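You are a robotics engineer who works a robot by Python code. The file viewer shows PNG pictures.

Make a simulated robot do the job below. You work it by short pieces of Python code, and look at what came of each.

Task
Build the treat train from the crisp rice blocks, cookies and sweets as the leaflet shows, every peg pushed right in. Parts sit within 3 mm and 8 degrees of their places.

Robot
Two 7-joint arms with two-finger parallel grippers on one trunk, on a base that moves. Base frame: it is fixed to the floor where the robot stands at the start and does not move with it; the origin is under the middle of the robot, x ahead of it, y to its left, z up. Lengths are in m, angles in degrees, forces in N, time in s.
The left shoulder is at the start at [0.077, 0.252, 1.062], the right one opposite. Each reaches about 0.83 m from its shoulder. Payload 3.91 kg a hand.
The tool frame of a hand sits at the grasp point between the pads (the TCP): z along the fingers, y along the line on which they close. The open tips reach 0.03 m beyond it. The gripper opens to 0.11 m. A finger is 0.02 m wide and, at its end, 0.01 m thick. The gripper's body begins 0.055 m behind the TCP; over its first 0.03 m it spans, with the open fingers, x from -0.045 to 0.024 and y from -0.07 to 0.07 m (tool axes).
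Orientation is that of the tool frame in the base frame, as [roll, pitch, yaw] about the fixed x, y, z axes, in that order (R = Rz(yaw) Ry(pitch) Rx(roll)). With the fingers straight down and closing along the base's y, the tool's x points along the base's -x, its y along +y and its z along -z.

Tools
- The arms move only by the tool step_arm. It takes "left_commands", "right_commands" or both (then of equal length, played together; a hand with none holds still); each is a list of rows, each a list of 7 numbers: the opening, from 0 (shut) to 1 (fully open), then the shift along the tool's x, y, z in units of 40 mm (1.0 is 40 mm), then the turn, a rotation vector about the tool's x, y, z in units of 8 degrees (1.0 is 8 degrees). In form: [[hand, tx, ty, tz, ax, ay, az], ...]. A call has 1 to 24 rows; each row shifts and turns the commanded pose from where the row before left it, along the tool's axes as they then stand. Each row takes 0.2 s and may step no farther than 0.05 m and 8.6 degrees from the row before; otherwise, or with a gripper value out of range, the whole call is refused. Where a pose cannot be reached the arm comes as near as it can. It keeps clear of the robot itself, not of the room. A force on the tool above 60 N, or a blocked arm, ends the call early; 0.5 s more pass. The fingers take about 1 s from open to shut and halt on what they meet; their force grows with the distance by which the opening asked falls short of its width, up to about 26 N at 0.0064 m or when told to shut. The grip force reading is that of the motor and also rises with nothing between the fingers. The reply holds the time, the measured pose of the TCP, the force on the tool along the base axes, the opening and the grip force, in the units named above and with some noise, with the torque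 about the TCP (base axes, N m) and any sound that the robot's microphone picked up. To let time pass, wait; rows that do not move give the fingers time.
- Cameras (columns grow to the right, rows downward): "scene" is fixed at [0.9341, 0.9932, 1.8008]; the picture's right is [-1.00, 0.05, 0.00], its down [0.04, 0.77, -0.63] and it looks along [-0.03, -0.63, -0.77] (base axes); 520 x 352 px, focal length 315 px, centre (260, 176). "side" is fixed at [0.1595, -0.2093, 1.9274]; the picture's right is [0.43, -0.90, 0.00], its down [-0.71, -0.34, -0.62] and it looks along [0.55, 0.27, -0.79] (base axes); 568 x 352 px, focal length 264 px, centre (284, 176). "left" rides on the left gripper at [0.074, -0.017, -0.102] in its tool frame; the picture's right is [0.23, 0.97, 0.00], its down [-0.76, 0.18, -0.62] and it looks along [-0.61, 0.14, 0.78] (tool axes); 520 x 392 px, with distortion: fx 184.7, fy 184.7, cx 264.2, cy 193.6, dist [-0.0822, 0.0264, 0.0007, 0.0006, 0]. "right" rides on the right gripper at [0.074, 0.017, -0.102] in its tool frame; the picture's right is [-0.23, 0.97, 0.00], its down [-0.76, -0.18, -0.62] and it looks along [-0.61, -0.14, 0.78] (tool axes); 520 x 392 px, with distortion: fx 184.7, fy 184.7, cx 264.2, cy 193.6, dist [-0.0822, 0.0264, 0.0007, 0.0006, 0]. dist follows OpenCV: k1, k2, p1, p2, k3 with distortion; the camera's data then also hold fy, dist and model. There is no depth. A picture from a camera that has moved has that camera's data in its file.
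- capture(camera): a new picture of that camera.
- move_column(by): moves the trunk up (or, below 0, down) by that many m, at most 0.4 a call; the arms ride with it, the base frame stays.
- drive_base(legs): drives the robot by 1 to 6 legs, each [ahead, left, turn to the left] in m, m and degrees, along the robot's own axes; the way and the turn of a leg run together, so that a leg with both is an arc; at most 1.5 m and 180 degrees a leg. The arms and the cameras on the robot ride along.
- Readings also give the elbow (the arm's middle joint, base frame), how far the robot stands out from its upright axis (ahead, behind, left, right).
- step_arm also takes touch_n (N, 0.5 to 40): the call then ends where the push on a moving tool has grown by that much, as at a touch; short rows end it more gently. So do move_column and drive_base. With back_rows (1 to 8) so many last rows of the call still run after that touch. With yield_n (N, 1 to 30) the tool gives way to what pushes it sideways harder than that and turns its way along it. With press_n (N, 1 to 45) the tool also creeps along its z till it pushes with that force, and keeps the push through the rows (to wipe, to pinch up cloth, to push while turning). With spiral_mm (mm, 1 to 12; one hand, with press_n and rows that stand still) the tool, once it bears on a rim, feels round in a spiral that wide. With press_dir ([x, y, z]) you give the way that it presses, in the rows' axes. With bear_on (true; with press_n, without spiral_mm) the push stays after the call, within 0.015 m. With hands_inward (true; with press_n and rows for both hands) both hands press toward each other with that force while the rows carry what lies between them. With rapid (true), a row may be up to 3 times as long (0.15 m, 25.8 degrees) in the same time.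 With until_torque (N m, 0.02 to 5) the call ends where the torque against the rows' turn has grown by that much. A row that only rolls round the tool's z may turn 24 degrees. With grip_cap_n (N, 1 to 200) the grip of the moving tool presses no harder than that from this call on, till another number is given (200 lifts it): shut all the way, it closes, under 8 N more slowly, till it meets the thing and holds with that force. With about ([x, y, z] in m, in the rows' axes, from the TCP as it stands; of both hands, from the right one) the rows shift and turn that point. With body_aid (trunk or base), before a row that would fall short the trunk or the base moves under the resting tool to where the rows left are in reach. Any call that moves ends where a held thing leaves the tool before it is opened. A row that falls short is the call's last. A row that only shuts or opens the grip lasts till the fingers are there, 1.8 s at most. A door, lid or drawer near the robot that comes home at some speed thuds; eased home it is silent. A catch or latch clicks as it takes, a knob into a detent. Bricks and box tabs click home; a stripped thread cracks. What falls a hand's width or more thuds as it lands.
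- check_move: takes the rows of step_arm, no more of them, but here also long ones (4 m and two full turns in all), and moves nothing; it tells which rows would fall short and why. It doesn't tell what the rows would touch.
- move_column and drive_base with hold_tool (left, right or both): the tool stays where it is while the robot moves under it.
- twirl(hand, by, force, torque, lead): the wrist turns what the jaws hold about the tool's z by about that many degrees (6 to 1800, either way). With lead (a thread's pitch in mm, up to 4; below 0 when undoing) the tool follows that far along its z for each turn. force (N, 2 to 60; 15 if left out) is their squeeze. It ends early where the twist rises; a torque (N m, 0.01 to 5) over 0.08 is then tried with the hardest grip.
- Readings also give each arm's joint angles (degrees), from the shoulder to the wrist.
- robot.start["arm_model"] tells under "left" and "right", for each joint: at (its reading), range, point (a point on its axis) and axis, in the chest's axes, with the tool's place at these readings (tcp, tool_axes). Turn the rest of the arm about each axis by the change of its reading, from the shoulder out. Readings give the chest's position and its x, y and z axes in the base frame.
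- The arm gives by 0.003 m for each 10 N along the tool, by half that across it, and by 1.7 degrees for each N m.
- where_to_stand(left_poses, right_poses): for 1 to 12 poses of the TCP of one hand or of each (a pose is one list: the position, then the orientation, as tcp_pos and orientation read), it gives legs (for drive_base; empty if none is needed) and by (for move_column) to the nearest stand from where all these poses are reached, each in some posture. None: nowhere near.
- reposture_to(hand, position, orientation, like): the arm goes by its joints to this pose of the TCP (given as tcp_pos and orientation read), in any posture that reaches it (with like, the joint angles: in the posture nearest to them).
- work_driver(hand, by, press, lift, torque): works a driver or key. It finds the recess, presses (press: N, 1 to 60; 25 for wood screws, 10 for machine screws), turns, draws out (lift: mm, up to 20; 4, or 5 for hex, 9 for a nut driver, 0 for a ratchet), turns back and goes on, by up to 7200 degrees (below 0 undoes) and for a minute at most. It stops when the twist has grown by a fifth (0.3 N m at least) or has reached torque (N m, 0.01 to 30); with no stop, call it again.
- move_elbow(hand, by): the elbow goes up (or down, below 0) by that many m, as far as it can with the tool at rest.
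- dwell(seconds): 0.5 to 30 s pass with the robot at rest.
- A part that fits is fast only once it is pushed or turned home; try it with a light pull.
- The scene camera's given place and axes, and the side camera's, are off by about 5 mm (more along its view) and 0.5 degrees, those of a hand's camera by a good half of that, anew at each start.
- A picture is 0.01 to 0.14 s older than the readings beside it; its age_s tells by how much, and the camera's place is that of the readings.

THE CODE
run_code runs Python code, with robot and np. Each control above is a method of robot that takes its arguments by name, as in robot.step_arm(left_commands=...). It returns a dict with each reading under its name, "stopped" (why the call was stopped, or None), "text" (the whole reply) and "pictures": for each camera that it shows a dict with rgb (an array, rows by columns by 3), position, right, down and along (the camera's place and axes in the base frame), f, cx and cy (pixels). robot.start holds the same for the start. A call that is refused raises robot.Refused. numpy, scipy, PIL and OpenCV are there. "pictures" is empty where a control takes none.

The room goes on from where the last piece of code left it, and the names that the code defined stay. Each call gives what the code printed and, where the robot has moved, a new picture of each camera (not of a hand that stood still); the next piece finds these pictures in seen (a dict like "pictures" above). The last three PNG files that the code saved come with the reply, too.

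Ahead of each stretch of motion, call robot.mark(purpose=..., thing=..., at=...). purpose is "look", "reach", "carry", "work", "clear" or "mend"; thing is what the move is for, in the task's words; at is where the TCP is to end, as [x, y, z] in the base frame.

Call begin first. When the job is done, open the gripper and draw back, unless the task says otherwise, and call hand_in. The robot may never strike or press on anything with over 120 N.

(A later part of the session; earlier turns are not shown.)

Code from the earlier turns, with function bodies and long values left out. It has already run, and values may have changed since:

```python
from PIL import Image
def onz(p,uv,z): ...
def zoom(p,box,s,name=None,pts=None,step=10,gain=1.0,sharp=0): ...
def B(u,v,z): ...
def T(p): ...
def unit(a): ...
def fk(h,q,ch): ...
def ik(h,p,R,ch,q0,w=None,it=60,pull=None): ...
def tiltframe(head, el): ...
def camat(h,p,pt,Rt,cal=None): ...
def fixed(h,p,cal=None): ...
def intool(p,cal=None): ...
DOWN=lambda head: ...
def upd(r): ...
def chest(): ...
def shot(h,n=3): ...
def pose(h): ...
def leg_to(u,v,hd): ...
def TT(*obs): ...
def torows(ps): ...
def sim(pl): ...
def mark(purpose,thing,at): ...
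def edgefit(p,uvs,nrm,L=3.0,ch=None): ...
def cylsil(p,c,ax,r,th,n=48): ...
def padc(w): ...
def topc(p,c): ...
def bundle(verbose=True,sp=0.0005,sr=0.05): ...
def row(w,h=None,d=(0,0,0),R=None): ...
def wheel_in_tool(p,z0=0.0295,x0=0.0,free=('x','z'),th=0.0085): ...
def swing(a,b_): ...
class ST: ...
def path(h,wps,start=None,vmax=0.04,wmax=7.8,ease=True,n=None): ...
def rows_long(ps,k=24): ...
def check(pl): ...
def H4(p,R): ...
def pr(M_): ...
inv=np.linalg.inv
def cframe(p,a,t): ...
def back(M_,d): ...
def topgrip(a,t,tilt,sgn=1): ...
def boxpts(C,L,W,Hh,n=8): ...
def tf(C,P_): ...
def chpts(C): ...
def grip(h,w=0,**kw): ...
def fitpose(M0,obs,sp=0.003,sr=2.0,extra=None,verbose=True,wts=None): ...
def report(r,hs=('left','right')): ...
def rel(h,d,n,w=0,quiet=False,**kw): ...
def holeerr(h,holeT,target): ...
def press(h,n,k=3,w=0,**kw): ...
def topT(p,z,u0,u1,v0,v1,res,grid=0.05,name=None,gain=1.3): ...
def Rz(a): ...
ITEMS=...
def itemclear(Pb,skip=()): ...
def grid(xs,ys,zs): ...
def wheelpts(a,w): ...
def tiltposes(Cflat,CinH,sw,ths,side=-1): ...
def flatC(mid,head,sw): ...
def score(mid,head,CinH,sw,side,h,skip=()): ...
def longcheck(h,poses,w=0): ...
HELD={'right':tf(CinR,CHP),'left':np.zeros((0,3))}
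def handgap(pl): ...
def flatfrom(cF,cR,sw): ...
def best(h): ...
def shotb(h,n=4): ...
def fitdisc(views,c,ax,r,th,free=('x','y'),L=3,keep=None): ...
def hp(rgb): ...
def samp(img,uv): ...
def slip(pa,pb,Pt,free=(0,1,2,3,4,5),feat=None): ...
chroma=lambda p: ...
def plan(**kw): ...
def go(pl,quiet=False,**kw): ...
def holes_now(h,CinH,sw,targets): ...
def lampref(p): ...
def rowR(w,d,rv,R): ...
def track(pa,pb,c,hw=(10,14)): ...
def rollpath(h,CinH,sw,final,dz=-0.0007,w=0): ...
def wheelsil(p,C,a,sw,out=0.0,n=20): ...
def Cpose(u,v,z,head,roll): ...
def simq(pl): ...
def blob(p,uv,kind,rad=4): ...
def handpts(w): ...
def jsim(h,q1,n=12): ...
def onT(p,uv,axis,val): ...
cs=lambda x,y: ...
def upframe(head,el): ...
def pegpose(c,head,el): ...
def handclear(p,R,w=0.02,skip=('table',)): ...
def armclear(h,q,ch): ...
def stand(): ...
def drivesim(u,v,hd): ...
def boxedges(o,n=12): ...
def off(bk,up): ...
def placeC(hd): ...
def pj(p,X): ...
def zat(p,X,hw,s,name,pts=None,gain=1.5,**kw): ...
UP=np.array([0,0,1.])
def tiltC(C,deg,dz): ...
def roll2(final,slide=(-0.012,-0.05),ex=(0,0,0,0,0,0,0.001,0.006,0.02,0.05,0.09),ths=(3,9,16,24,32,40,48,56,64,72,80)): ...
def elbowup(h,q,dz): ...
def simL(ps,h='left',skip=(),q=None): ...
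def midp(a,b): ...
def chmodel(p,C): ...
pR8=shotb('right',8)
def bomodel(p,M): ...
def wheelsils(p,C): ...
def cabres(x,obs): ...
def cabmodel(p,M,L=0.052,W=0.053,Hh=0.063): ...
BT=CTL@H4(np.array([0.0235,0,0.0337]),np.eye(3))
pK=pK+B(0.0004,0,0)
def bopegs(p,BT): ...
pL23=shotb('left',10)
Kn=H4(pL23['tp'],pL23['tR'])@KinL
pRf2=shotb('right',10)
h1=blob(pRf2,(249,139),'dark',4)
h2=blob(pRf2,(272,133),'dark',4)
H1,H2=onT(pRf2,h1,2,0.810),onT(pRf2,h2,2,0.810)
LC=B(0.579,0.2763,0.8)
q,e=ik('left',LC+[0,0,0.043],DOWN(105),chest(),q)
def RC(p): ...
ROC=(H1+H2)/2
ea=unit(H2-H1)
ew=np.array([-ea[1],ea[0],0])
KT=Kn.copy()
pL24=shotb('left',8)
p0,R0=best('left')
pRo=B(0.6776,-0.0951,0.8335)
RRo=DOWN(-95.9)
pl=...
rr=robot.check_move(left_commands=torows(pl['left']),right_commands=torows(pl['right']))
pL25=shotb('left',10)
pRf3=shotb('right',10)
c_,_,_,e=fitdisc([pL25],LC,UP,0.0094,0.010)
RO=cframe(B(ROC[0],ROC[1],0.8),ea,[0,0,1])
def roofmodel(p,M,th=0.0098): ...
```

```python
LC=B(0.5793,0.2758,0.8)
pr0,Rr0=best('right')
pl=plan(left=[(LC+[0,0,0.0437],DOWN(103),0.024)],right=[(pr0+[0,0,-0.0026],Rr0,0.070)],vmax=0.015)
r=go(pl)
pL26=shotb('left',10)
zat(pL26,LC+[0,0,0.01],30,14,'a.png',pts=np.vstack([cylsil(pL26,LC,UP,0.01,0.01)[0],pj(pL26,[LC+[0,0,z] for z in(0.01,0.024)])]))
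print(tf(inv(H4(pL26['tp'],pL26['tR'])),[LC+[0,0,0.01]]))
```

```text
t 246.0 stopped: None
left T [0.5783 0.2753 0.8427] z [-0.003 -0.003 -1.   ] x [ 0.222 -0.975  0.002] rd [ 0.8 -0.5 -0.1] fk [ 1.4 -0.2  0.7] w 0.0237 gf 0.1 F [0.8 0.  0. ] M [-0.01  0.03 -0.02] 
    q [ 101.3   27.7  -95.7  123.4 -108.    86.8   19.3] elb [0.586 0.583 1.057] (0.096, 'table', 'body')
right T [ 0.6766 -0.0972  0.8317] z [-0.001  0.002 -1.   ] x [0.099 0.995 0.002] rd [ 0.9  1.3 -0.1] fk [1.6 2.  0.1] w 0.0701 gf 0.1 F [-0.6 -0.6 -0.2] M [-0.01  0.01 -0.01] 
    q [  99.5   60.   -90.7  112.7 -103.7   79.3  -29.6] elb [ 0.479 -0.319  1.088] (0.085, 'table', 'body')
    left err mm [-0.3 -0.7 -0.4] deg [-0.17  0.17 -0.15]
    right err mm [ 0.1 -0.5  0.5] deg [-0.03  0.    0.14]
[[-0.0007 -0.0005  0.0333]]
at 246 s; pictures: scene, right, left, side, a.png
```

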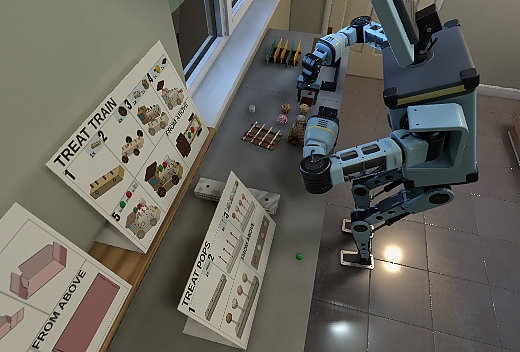

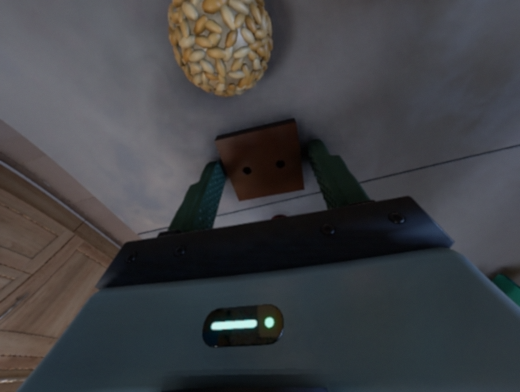

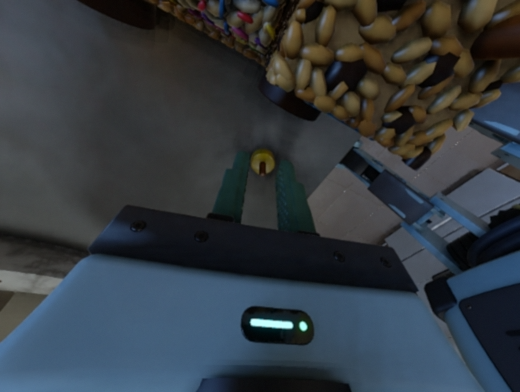

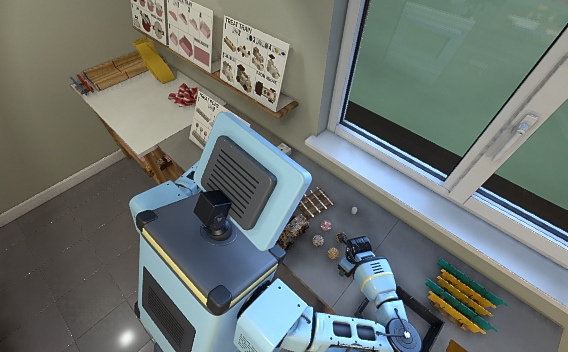

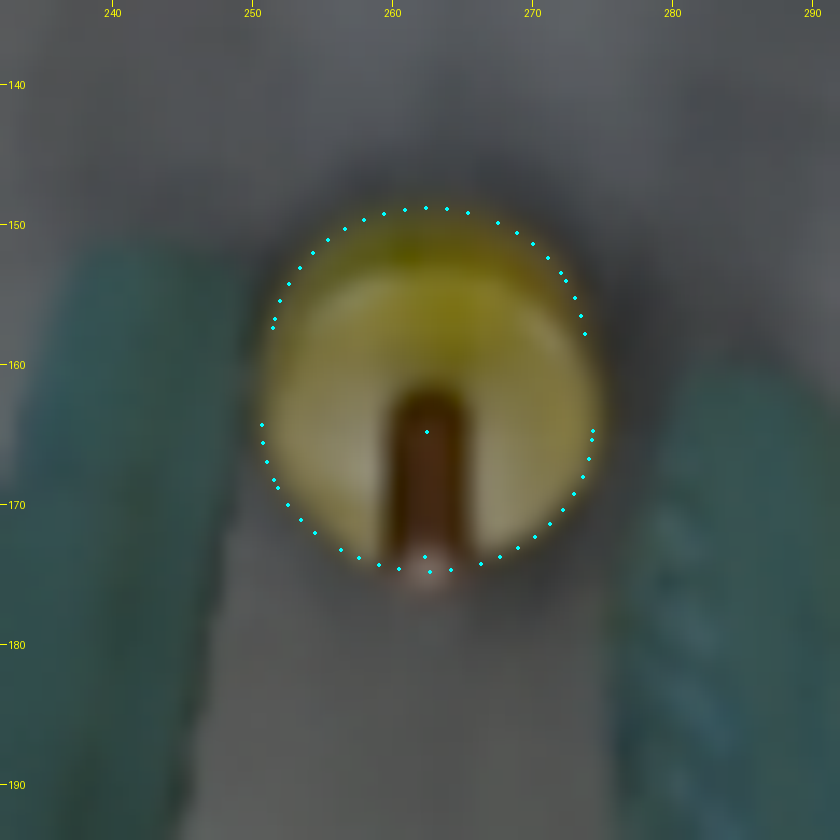

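```python
p,R=pose('right')
r=upd(robot.step_arm(left_commands=[row(0.016),row(0)],right_commands=[row(0.066,d=[0,0,-0.0008],R=R),row(0)],grip_cap_n=14)); report(r)
pL27=shotb('left',10); pRf4=shotb('right',10)
hh=[blob(pRf4,uv,'dark',6) for uv in[(247,170),(280,164)]]; print(hh)
Hs=np.array([onz(pRf4,h_,0.8098) for h_ in hh]); TR=H4(pRf4['tp'],pRf4['tR']); print(tf(inv(TR),Hs), np.linalg.norm(Hs[1]-Hs[0]))
a_=zoom(pL27,(232,135,292,195),10,None,gain=1.6); b_=zoom(pRf4,(200,100,320,220),5,None,gain=1.6)
im=Image.new('RGB',(1200,600)); im.paste(a_,(0,0)); im.paste(b_,(600,0)); im.save('a.png')
```

```text
t 247.2 stopped: None
left T [0.578  0.2752 0.8428] z [-0.002 -0.003 -1.   ] x [ 0.222 -0.975  0.003] rd [ 0.8 -0.3  0. ] fk [ 1.  -0.1  0.9] w 0.0048 gf 23.0 F [ 0.5  0.1 -0.2] M [-0.02  0.02  0.02] 
    q [ 101.3   27.7  -95.7  123.5 -108.    86.8   19.3] elb [0.586 0.583 1.057] (0.096, 'table', 'body')
right T [ 0.6766 -0.094   0.8308] z [ 0.003  0.001 -1.   ] x [0.1   0.995 0.001] rd [ 1.8 -1.  -1.6] fk [ 1.9 -1.   0.6] w 0.0574 gf 12.4 F [0.4 0.1 1.8] M [-0.01 -0.04  0.  ] 
    q [  99.4   60.   -90.7  112.8 -104.1   79.1  -29.5] elb [ 0.479 -0.319  1.088] (0.084, 'table', 'body')
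[array([247.6927, 171.295 ]), array([281.1258, 164.6183])]
[[-0.0005 -0.013   0.021 ]
 [-0.0006  0.0136  0.0211]] 0.02660033297218129
at 247 s; pictures: scene, right, left, side, a.png
```

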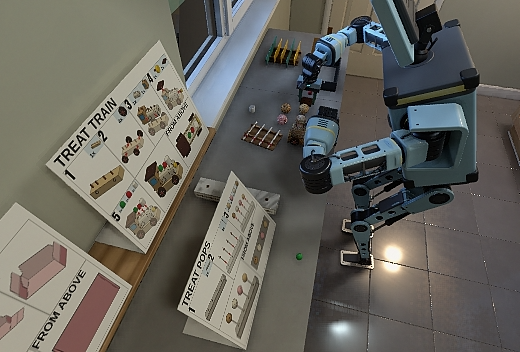

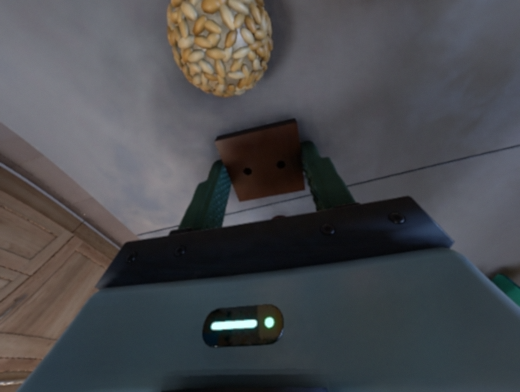

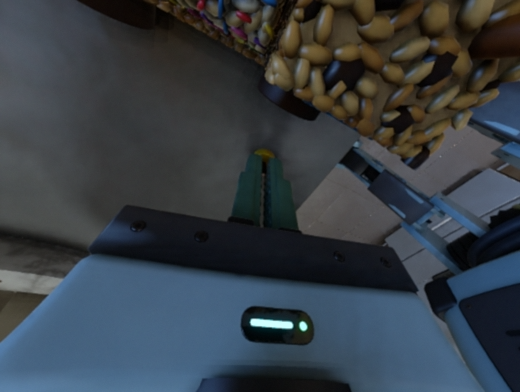

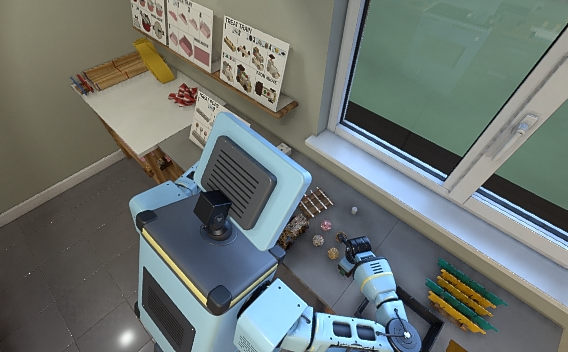

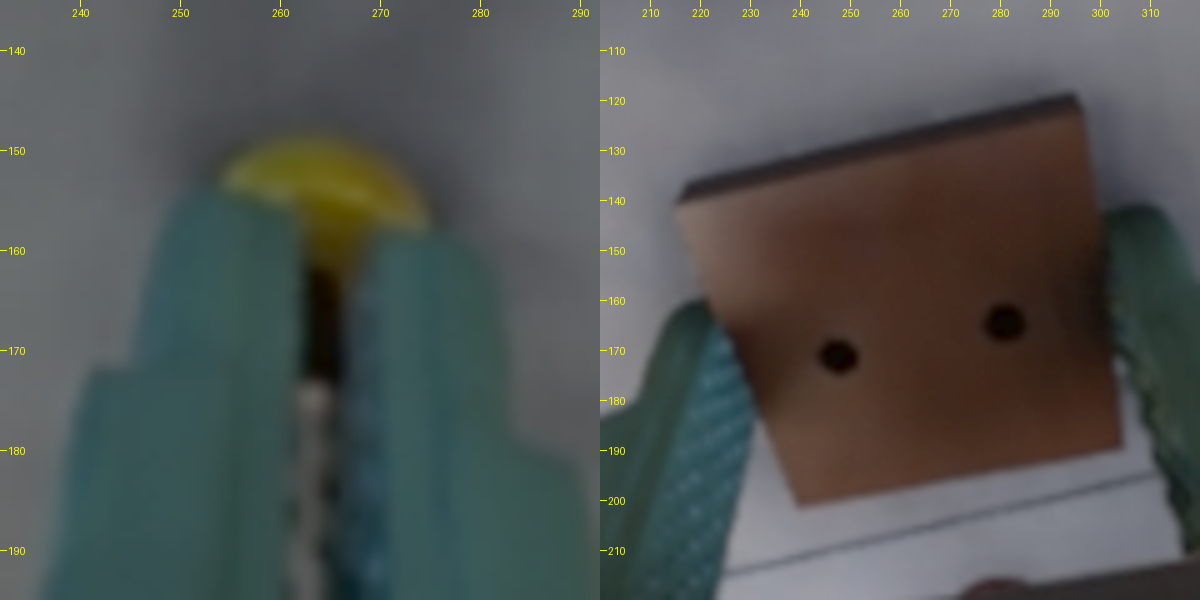

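```python
TLg=H4(pL27['tp'],pL27['tR'])
MinL=np.array([[1,0,0,-0.0005],[0,-1,0,0],[0,0,-1,0.0334],[0,0,0,1.]])  # origin: centre of the back face, z: along the peg
ITEMS.pop('lamp'); ITEMS.pop('lamppeg'); ITEMS.pop('roof')
HELD['left']=tf(MinL,grid([-0.01,0.01],[-0.01,0.01],[0,-0.01]))
FinR=np.array([[0,1,0,0.0006],[1,0,0,0],[0,0,-1,0.0302],[0,0,0,1.]])
HELD['right']=tf(FinR,grid([-0.029,0,0.029],[-0.029,0,0.029],[0,0.011]))
HP=B(0.70,0.335,0.915); RG=upframe(-57,35); pG=HP-0.0334*RG[:,2]
p0,R0=best('left'); pr0,Rr0=best('right')
pl=plan(left=[(p0+B(0,0.008,0.045),R0,0),(B(0.61,0.335,0.925),upframe(-72,72),0),(pG,RG,0)],right=[(pr0+B(0,0,0.03),Rr0,0)],vmax=0.035)
simL(pl['left']); rr=robot.check_move(left_commands=torows(pl['left']),right_commands=torows(pl['right'])); print(rr['text'])
```

```text
[0.579 0.276 0.856] [-0. -0. -1.] [ 102.   28.  -95.  124. -106.   88.   20.] 0.0 [0.59 0.58 1.07] (0.141, 'table', 'wrist') (0.0349, 'cabT') (0.0432, 'train')
[0.579 0.281 0.882] [-0. -0. -1.] [ 105.   29.  -92.  126. -103.   89.   20.] 0.0 [0.59 0.59 1.08] (0.167, 'table', 'wrist') (0.0436, 'train') (0.0481, 'train')
[0.583 0.296 0.903] [ 0.03 -0.09 -1.  ] [ 106.   35.  -89.  130. -102.   87.   19.] 0.0 [0.57 0.62 1.09] (0.186, 'leaflet', 'elbow') (0.0593, 'train') (0.0598, 'train')
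[0.598 0.322 0.919] [ 0.07 -0.21 -0.98] [ 105.   45.  -86.  133. -102.   81.   14.] 0.0 [0.54 0.67 1.09] (0.201, 'table', 'wrist') (0.0866, 'train') (0.0843, 'train')
[0.613 0.337 0.926] [ 0.11 -0.32 -0.94] [ 103.   51.  -83.  133. -102.   74.   10.] 0.0 [0.51 0.7  1.09] (0.203, 'table', 'wrist') (0.0988, 'cabT') (0.097, 'train')
[0.627 0.344 0.929] [ 0.19 -0.4  -0.9 ] [ 101.   56.  -81.  134. -105.   67.    9.] 0.0 [0.49 0.71 1.09] (0.2, 'table', 'wrist') (0.1022, 'cabT') (0.1022, 'train')
[0.64  0.35  0.931] [ 0.26 -0.49 -0.84] [  98.   60.  -80.  134. -108.   59.    9.] 0.0 [0.47 0.73 1.09] (0.193, 'bar', 'wrist') (0.1061, 'cabT') (0.1068, 'train')
[0.654 0.354 0.933] [ 0.32 -0.56 -0.76] [  95.   63.  -79.  133. -110.   51.    8.] 0.0 [0.45 0.74 1.08] (0.179, 'bar', 'wrist') (0.1117, 'cabT') (0.1107, 'train')
[0.669 0.357 0.934] [ 0.39 -0.63 -0.68] [  91.   65.  -78.  132. -113.   42.    9.] 0.0 [0.44 0.74 1.08] (0.163, 'bar', 'wrist') (0.1147, 'boil') (0.1139, 'train')
[0.68  0.358 0.934] [ 0.43 -0.67 -0.61] [  89.   66.  -78.  130. -115.   35.    9.] 0.0 [0.43 0.75 1.07] (0.151, 'bar', 'wrist') (0.1152, 'boil') (0.1146, 'rack')
[0.685 0.358 0.934] [ 0.45 -0.69 -0.57] [  88.   66.  -77.  129. -115.   32.   10.] 0.0 [0.43 0.75 1.07] (0.146, 'bar', 'wrist') (0.1147, 'bar') (0.1116, 'rack')
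every row is in reach
at 247 s; pictures: scene, side
```

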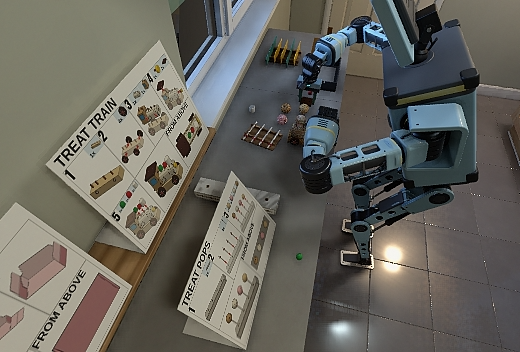

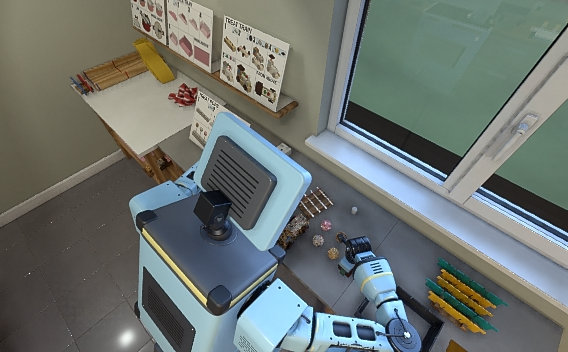

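```python
mark('carry','lamp and roof',pG)
r=go(pl)
pL28=shotb('left',10); pRf5=shotb('right',10)
print([blob(pRf5,uv,'dark',6) for uv in[(247,171),(281,164)]],hh)
a_=zoom(pL28,(232,135,292,195),10,None,gain=1.6); b_=zoom(pRf5,(200,100,320,220),5,None,gain=1.6)
im=Image.new('RGB',(1200,600)); im.paste(a_,(0,0)); im.paste(b_,(600,0)); im.save('a.png')
zoom(pL28,(230,20,430,190),5.5,'b.png',gain=1.4,sharp=0.4)
```

```text
t 249.8 stopped: None
left T [0.6856 0.3596 0.9337] z [ 0.447 -0.686 -0.574] x [ 0.312 -0.482  0.819] rd [-0.3 -1.5 -0.8] fk [0.4 0.1 0.6] w 0.0048 gf 13.4 F [ 0.7 -0.3 -0.2] M [ 0.01 -0.01  0.01] 
    q [  88.1   66.2  -78.2  129.2 -115.3   31.7    9.5] elb [0.431 0.746 1.074] (0.105, 'bar', 'body')
right T [ 0.6761 -0.0977  0.8587] z [ 0.     0.002 -1.   ] x [0.1   0.995 0.002] rd [ 0.8  1.8 -0.1] fk [1.8 2.4 1. ] w 0.0574 gf 12.3 F [-0.6 -0.9 -0.2] M [ 0.04 -0.02 -0.03] 
    q [ 101.5   60.9  -88.9  114.4 -101.4   82.3  -29.5] elb [ 0.478 -0.326  1.097] (0.113, 'table', 'body')
    left err mm [ 0.5  1.2 -0.1] deg [ 0.07 -0.06  0.06]
    right err mm [-0.9 -1.7 -1.5] deg [ 0.03  0.13 -0.04]
[array([247.4167, 172.1181]), array([282.5902, 165.0339])] [array([247.6927, 171.295 ]), array([281.1258, 164.6183])]
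at 250 s; pictures: scene, right, left, side, a.png, b.png
```

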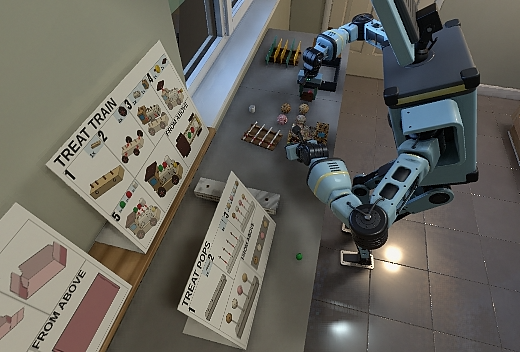

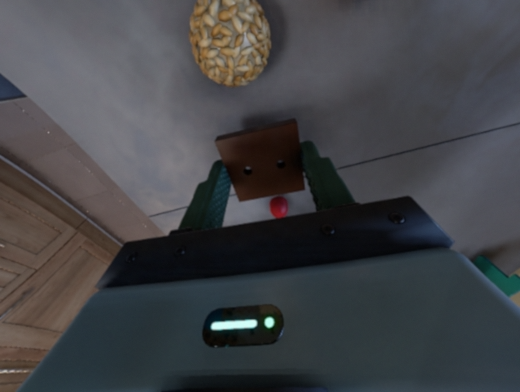

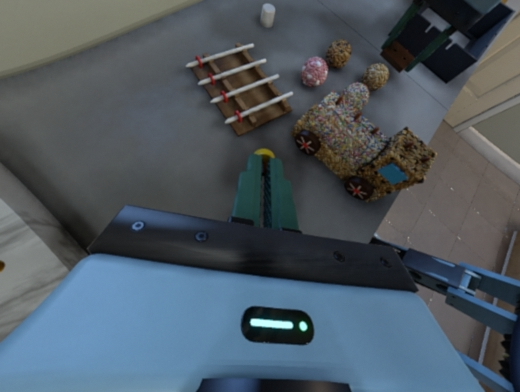

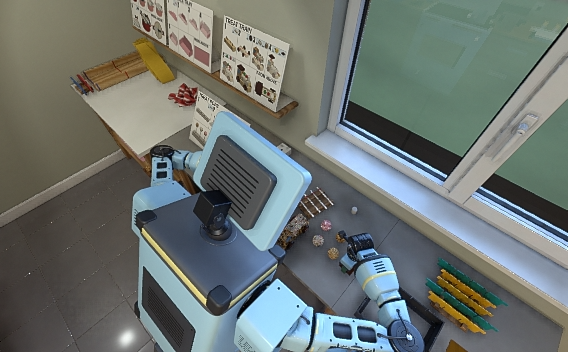

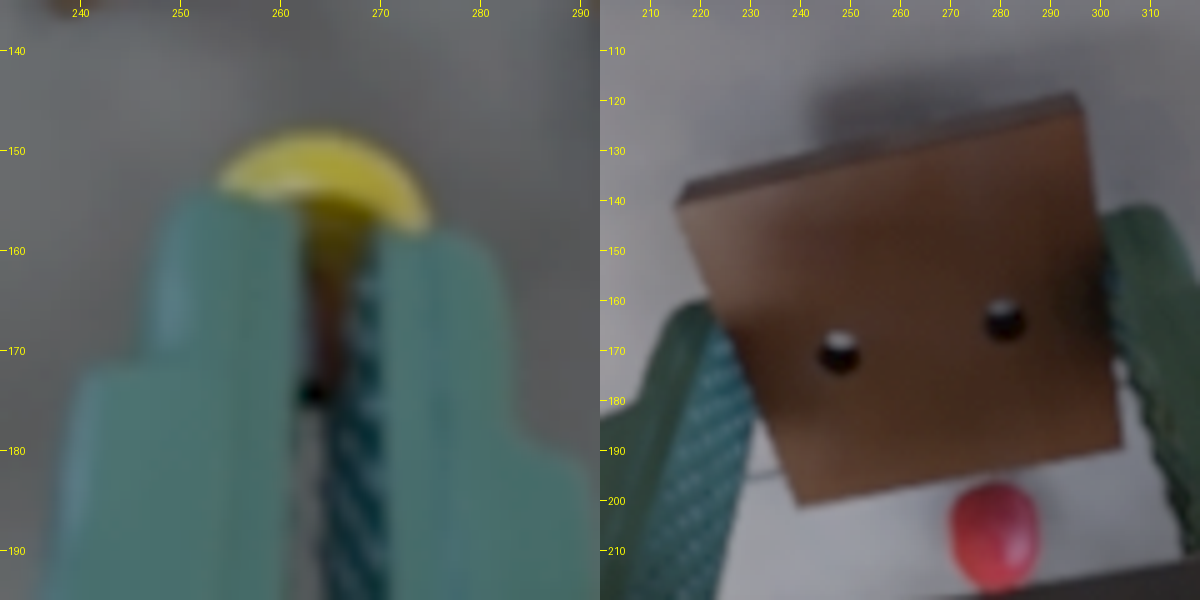

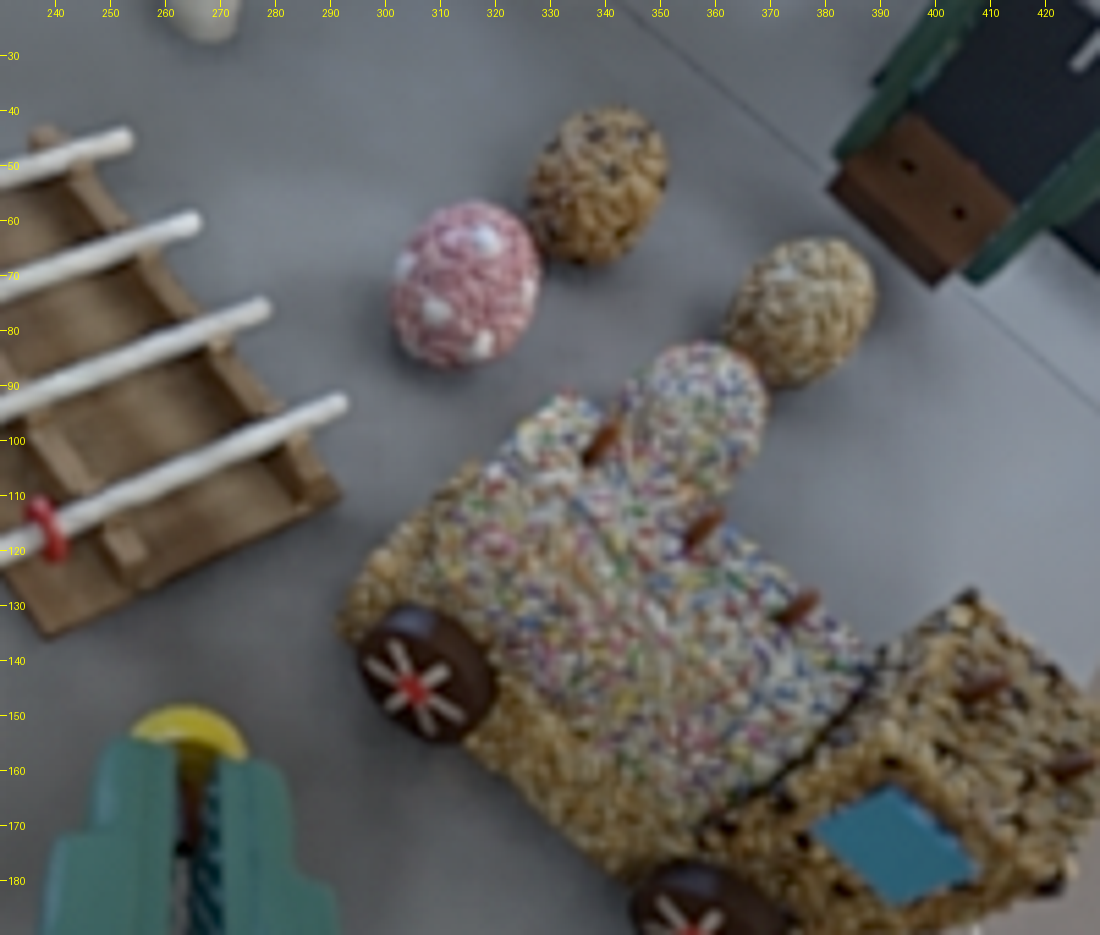

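```python
KT=cframe(B(0.5826,0.1826,0.8337),[1,-0.004,0],[0,0,1])
FT=KT@H4(np.array([0,0,0.063]),np.eye(3)); pF,RF=pr(FT@inv(FinR)); print(T(pF),T(RF[:,0]))
p0,R0=best('right')
pl=plan(right=[(p0+B(-0.01,0.02,0.05),R0,0),(B(0.61,0.05,0.95),RF,0),(pF+B(0,-0.04,0.024),RF,0)],vmax=0.035)
simL(pl['right'],'right'); g=handgap(pl)
rr=robot.check_move(right_commands=torows(pl['right'])); print(rr['text'])
if g>0.03 and 'every' in rr['text']:
    mark('carry','roof',pF); r=go(pl)
    pRf6=shotb('right',10)
    zoom(pRf6,(195,60,335,215),7,'a.png',pts=np.vstack([pj(pRf6,tf(KT,[[a_,0,t_] for a_ in(-0.0131,0.0131) for t_ in(0.063,0.073)])),roofmodel(intool(pRf6),FinR@H4(np.zeros(3),np.eye(3)),0.011)]),gain=1.5,sharp=0.3)
```

```text
[0.5826 0.182  0.9269] [0.004 1.    0.   ]
[ 0.675 -0.093  0.872] [ 0.  0. -1.] [ 103.   61.  -88.  116. -100.   84.  -29.] 0.0 [ 0.48 -0.33  1.1 ] (0.157, 'table', 'wrist') (0.0465, 'ball') (0.0256, 'ball')
[ 0.67  -0.083  0.899] [ 0.  0. -1.] [105.  61. -87. 118. -98.  87. -27.] 0.0 [ 0.48 -0.33  1.11] (0.184, 'table', 'wrist') (0.0493, 'ball') (0.0347, 'ball')
[ 0.661 -0.064  0.919] [ 0.  0. -1.] [107.  59. -86. 121. -96.  89. -23.] 0.0 [ 0.49 -0.32  1.12] (0.204, 'table', 'wrist') (0.0511, 'ball') (0.0439, 'ball')
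[ 0.647 -0.035  0.933] [ 0.  0. -1.] [108.  56. -85. 124. -94.  91. -18.] 0.0 [ 0.5  -0.31  1.12] (0.218, 'table', 'wrist') (0.0557, 'ball') (0.0556, 'ball')
[ 0.631 -0.001  0.943] [ 0.  0. -1.] [110.  51. -84. 127. -93.  93. -12.] 0.0 [ 0.53 -0.29  1.12] (0.228, 'table', 'wrist') (0.069, 'ball') (0.0694, 'ball')
[0.616 0.035 0.949] [ 0.  0. -1.] [110.  45. -84. 128. -92.  94.  -6.] 0.0 [ 0.55 -0.27  1.12] (0.234, 'table', 'wrist') (0.082, 'ball') (0.0795, 'ball')
[0.603 0.069 0.95 ] [ 0.  0. -1.] [110.  39. -85. 129. -92.  94.  -0.] 0.0 [ 0.57 -0.24  1.12] (0.235, 'table', 'wrist') (0.0763, 'cabT') (0.057, 'cabT')
[0.593 0.103 0.951] [ 0.  0. -1.] [111.  33. -85. 128. -92.  94.   5.] 0.0 [ 0.59 -0.2   1.12] (0.236, 'table', 'wrist') (0.0429, 'cabT') (0.0248, 'cabT')
[0.585 0.131 0.951] [ 0.  0. -1.] [111.  28. -85. 126. -93.  95.   9.] 0.0 [ 0.6  -0.18  1.12] (0.236, 'table', 'wrist') (0.0188, 'cabT') (0.0127, 'cabT')
[0.583 0.142 0.951] [ 0.  0. -1.] [111.  25. -85. 125. -93.  95.  10.] 0.0 [ 0.61 -0.16  1.12] (0.236, 'table', 'wrist') (0.0131, 'cabT') (0.0127, 'cabT')
hand gap 0.129 items (0.0127, 'cabT')
every row is in reach
t 252.3 stopped: None
right T [0.5823 0.1435 0.949 ] z [-0.003 -0.004 -1.   ] x [ 0.012  1.    -0.004] rd [ 0.8 -1.3  0.4] fk [1.3 0.1 0.7] w 0.0574 gf 11.9 F [0.3 0.1 0.5] M [ 0.02 -0.    0.06] 
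    q [111.8  25.  -86.4 124.8 -92.1  94.   10.8] elb [ 0.607 -0.163  1.122] (0.202, 'table', 'body')
    right err mm [ 0.4  1.1 -1.2] deg [-0.26  0.16 -0.49]
at 252 s; pictures: scene, right, side, a.png
```

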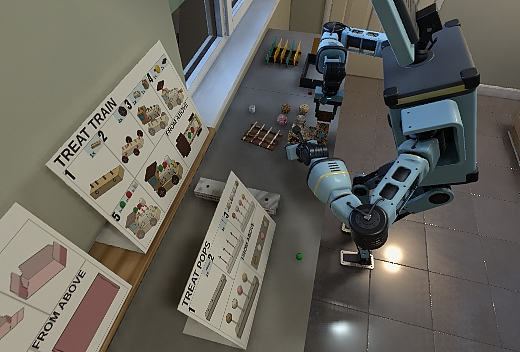

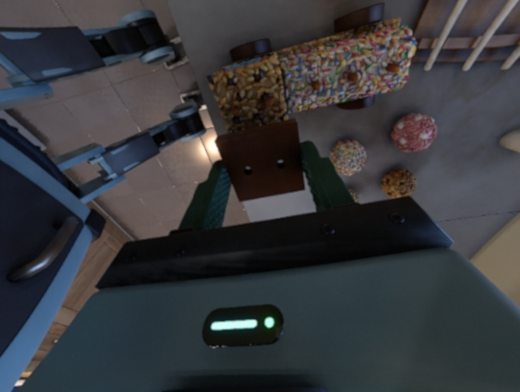

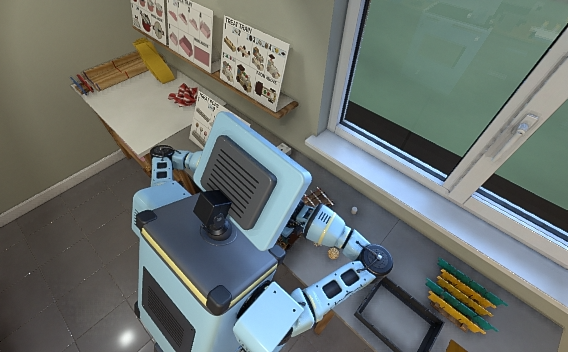

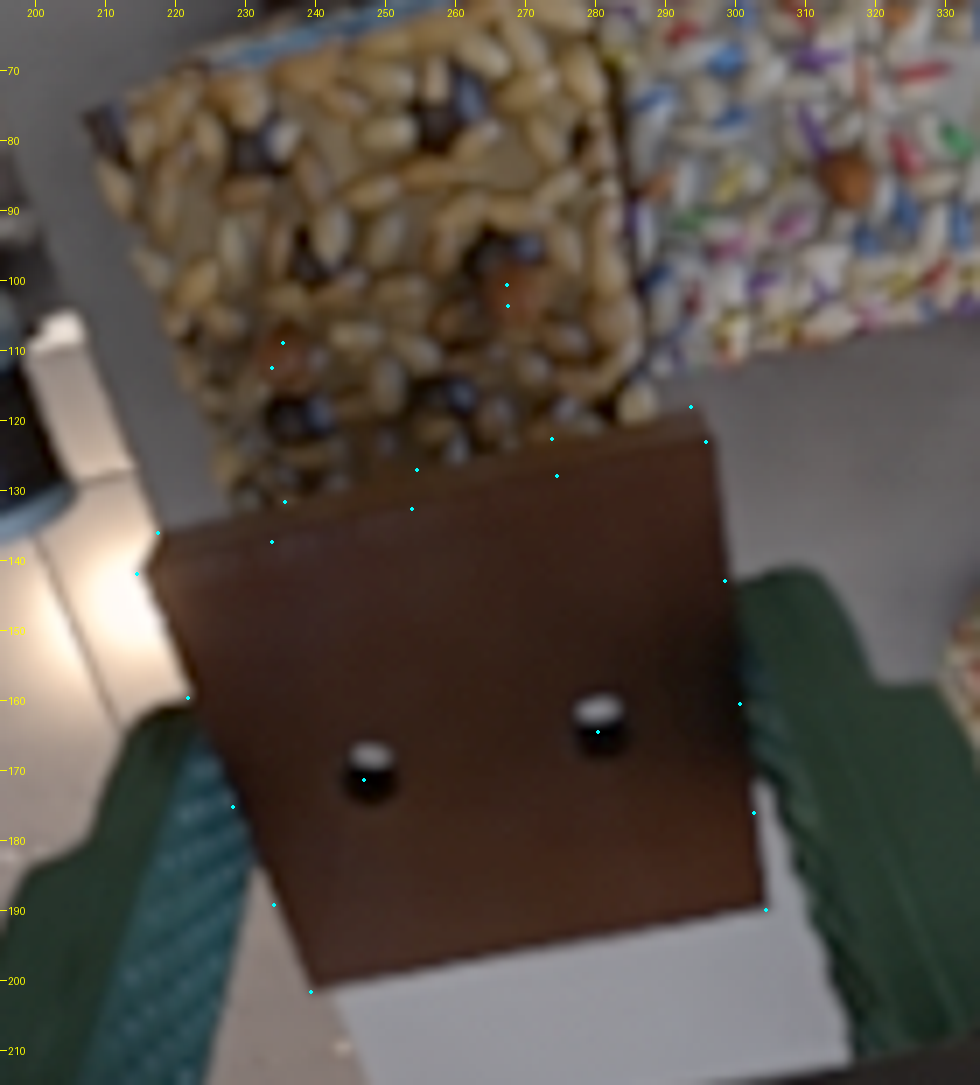

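```python
pF=pF+B(0.0003,0,0)
p0=pRf6['tp']; R0=pRf6['tR']
pl={'right':path('right',[(pF+B(0,-0.008,0.018),RF,0),(pF+B(0,0,0.0145),RF,0)],start=(p0,R0),vmax=0.018)}
r=go(pl)
pRf7=shotb('right',10)
Fn=H4(pRf7['tp'],pRf7['tR'])@FinR; print((inv(FT)@Fn).round(4))
BTn=BT.copy()
zoom(pRf7,(195,90,395,215),6,'a.png',pts=np.vstack([pj(pRf7,tf(KT,[[a_,0,t_] for a_ in(-0.0131,0.0131) for t_ in(0.073,)])),bopegs(pRf7,BT)]),gain=1.5,sharp=0.3)
zoom(pRf6,(270,30,420,130),8,'b.png',pts=bopegs(pRf6,BT),gain=1.3,sharp=0.3)
```

```text
t 253.4 stopped: None
right T [0.5832 0.1824 0.9422] z [ 0.001  0.005 -1.   ] x [0.    1.    0.005] rd [ 0.9  0.4 -1.1] fk [0.8 0.8 0.7] w 0.0574 gf 12.5 F [-0.3  0.2 -1. ] M [-0.02  0.01 -0.03] 
    q [111.1  18.1 -87.1 120.  -93.7  93.4  12.3] elb [ 0.619 -0.123  1.116] (0.196, 'table', 'body')
    right err mm [0.9 0.8 1.1] deg [ 0.31 -0.05  0.22]
[[ 1.     -0.0039 -0.0009  0.0012]
 [ 0.0039  1.     -0.0055  0.001 ]
 [ 0.0009  0.0055  1.      0.0156]
 [ 0.      0.      0.      1.    ]]
at 253 s; pictures: scene, right, side, a.png, b.png
```

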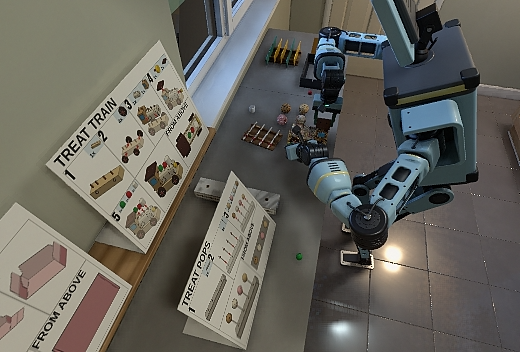

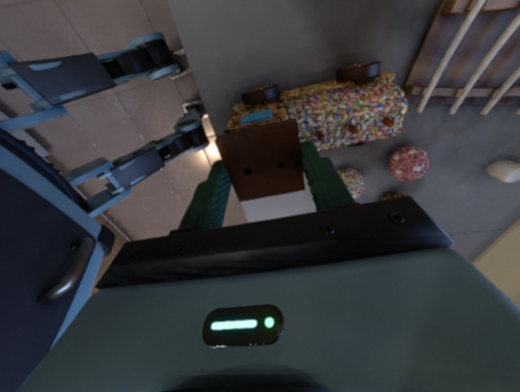

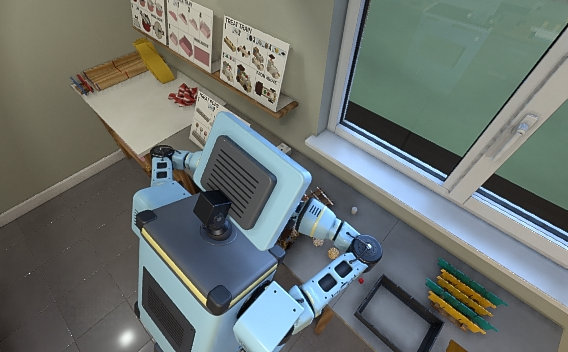

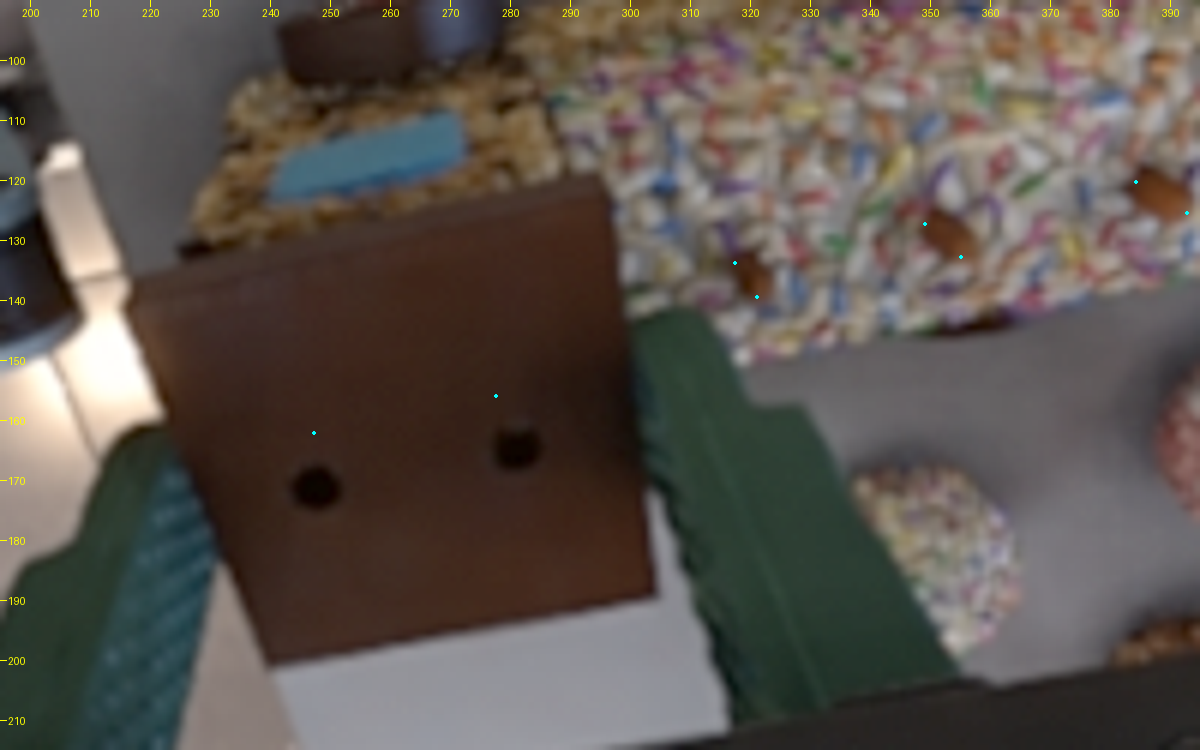

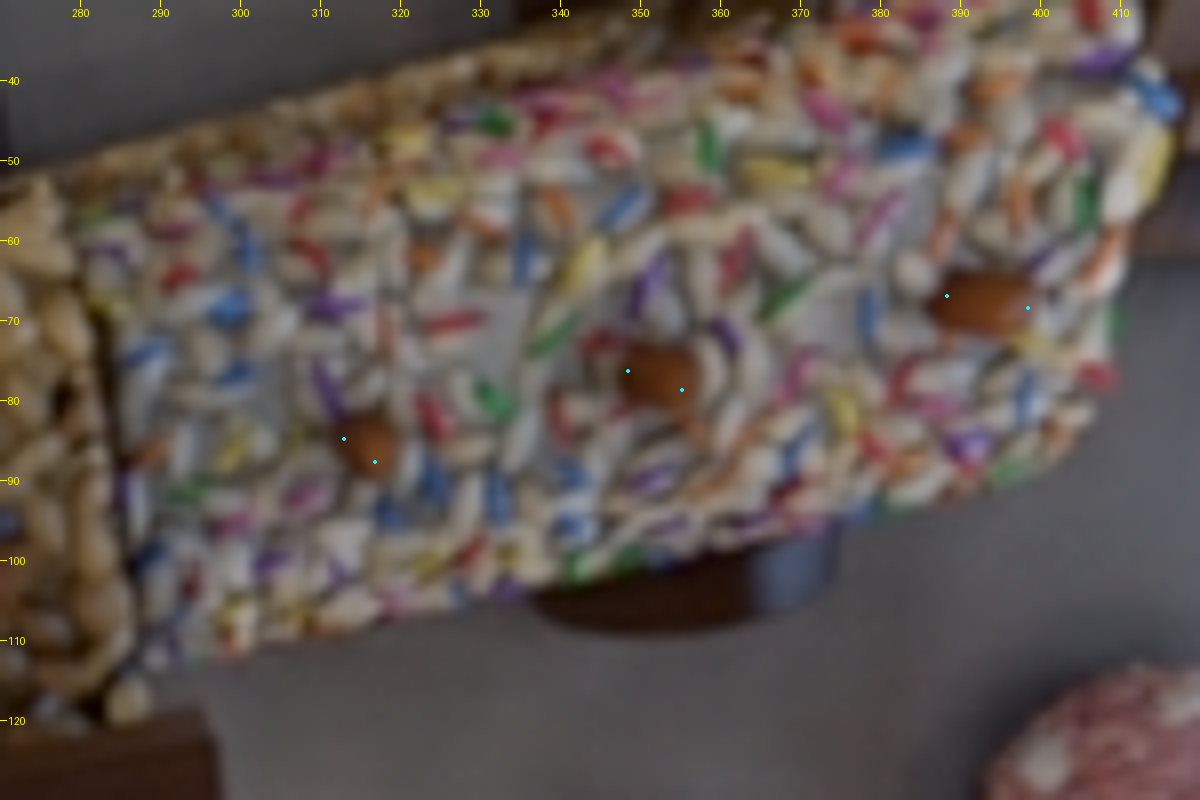

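```python
mark('work','roof',pF)
p,R=pose('right')
rows=[row(0,d=B(-0.0008,-0.0005,-0.003),R=R)]+[row(0,d=[0,0,-0.0016],R=R)]*7
r=upd(robot.step_arm(right_commands=rows,touch_n=3.5)); report(r,['right'])
pRf8=shotb('right',10)
Fn=H4(pRf8['tp'],pRf8['tR'])@FinR; print((inv(FT)@Fn).round(4))
zoom(pRf8,(195,90,395,215),6,'a.png',pts=np.vstack([bopegs(pRf8,BT)]),gain=1.6,sharp=0.3)
pL29=shotb('left',8); zoom(pL29,(330,90,470,210),8,'b.png',gain=1.4,sharp=0.4)
```

```text
t 255.5 stopped: None
right T [0.5828 0.1805 0.9278] z [ 0.002  0.007 -1.   ] x [-0.002  1.     0.007] rd [0.9 0.6 0.1] fk [1.2 1.1 1.6] w 0.0574 gf 12.2 F [0.4 0.1 0.3] M [-0.01 -0.   -0.01] 
    q [109.7  18.5 -88.3 120.1 -95.7  92.5  12. ] elb [ 0.619 -0.126  1.107] (0.182, 'table', 'body')
[[ 1.     -0.0058 -0.0021  0.001 ]
 [ 0.0058  1.     -0.007  -0.0007]
 [ 0.0022  0.007   1.      0.0018]
 [ 0.      0.      0.      1.    ]]
at 256 s; pictures: scene, right, side, a.png, b.png
```

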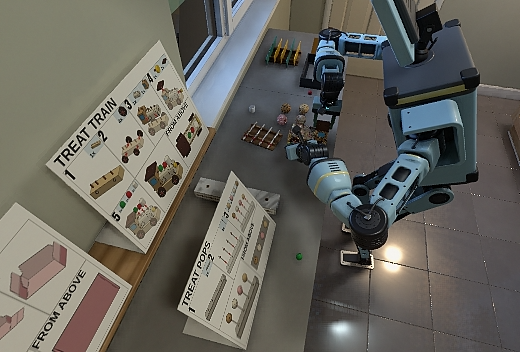

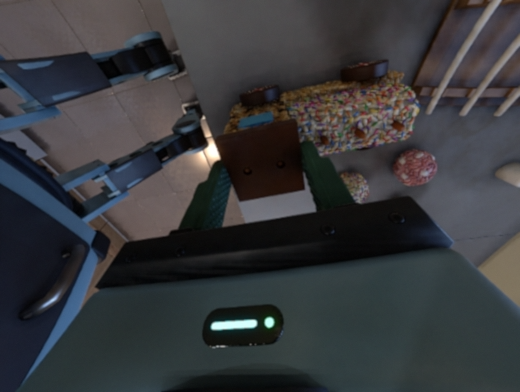

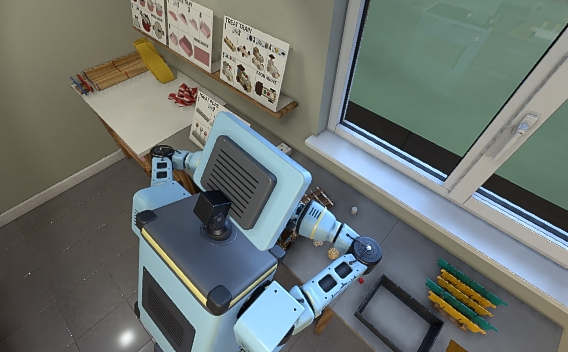

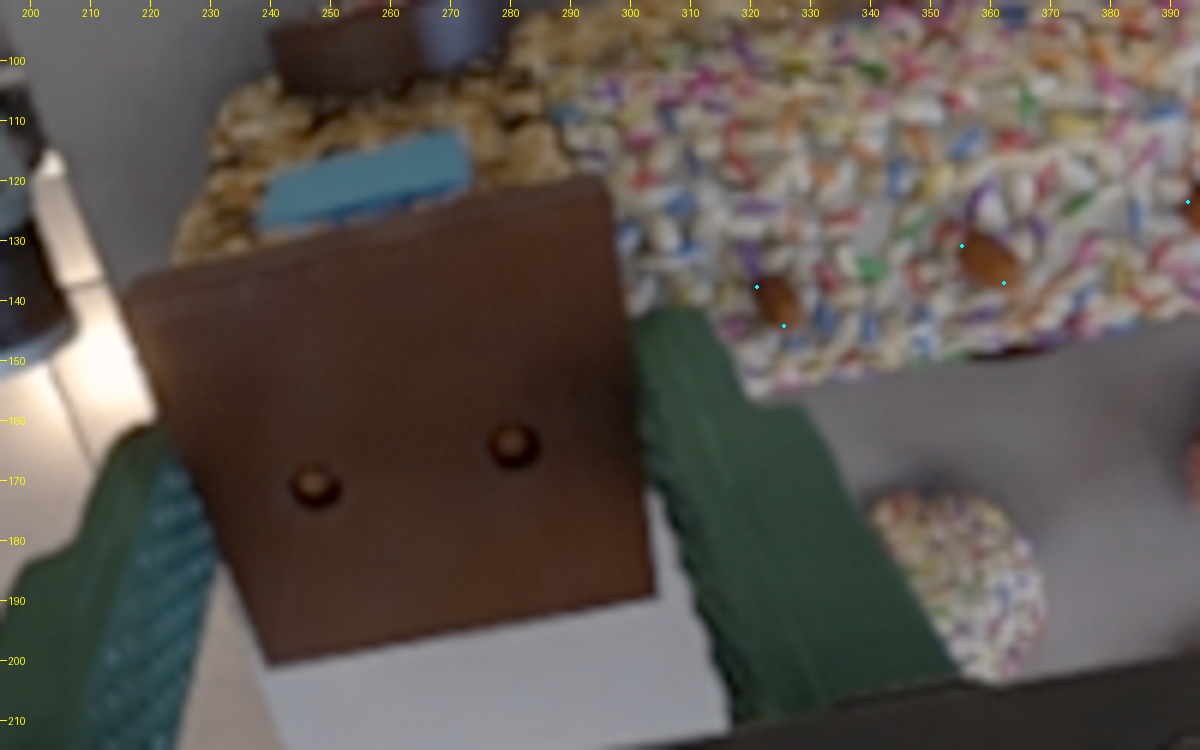

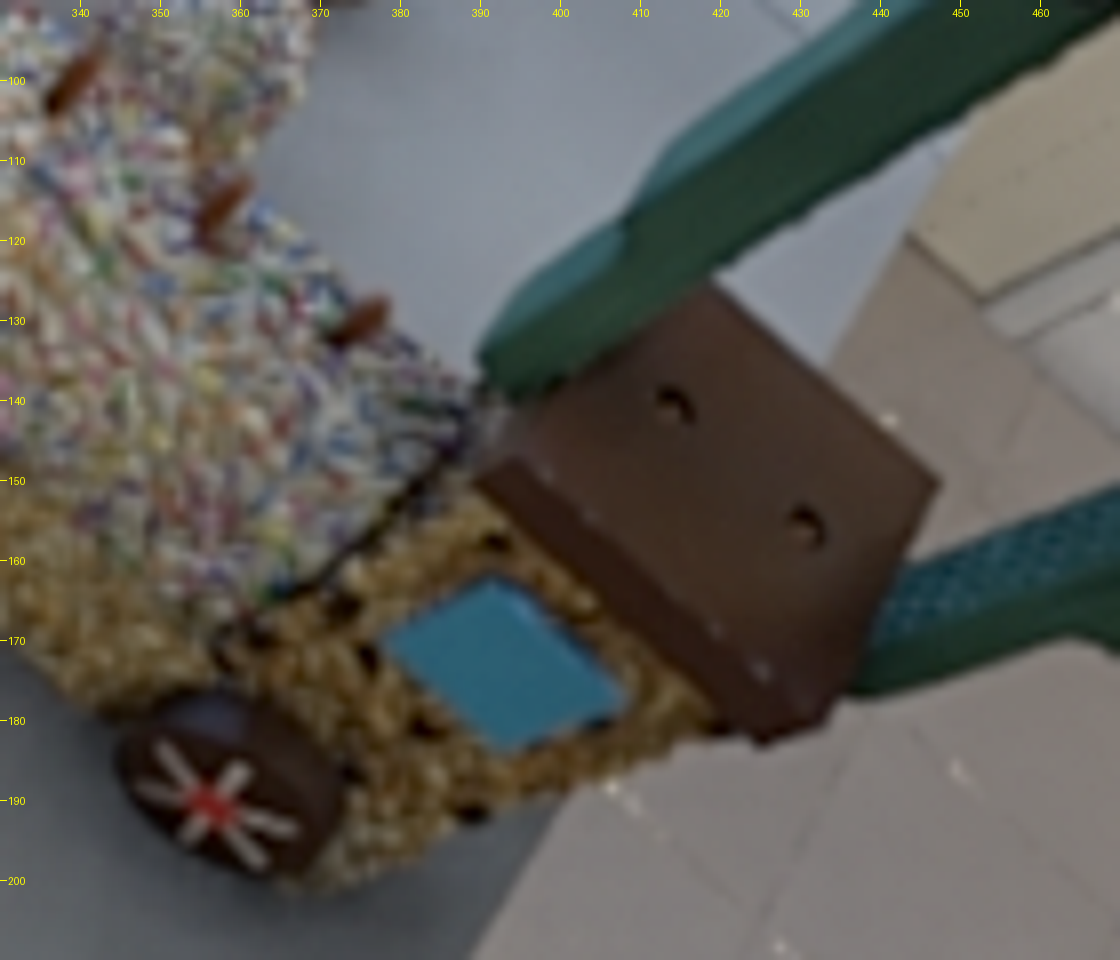

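```python
r=press('right',10,7)
pRf9=shotb('right',8); Fn=H4(pRf9['tp'],pRf9['tR'])@FinR; print((inv(FT)@Fn).round(4)[:3,3])
if r['right_ft_force'][2]>6:
    p,R=pose('right')
    mark('clear','roof',pF+[0,0,0.04])
    r=upd(robot.step_arm(right_commands=[row(0,d=[0,0,0.0037],R=R),row(0.072)])); report(r,['right'])
pRf10=shotb('right',8)
zoom(pRf10,(195,90,395,215),6,'a.png',gain=1.6,sharp=0.3)
```

```text
t 257.1 stopped: None
right T [0.5829 0.1818 0.9293] z [ 0.003  0.004 -1.   ] x [0.    1.    0.004] rd [ 0.8 -0.4 -1.6] fk [ 1.2 -0.3 -0.5] w 0.0574 gf 12.0 F [-0.9 -0.5  9.8] M [-0.1   0.03 -0.02] 
    q [109.7  18.4 -88.4 120.  -95.8  92.6  12. ] elb [ 0.619 -0.126  1.107] (0.182, 'table', 'body')
[ 0.0011 -0.0003  0.0021]
t 257.8 stopped: None
right T [0.5823 0.1804 0.9281] z [ 0.003  0.002 -1.   ] x [0.001 1.    0.002] rd [ 0.1 -0.  -0.8] fk [ 1.9  0.9 -0.6] w 0.0723 gf 0.0 F [0.3 0.4 0.1] M [-0.   -0.02  0.01] 
    q [109.6  18.4 -88.5 120.  -95.9  92.6  12.1] elb [ 0.619 -0.126  1.107] (0.18, 'table', 'body')
at 258 s; pictures: scene, right, side, a.png
```

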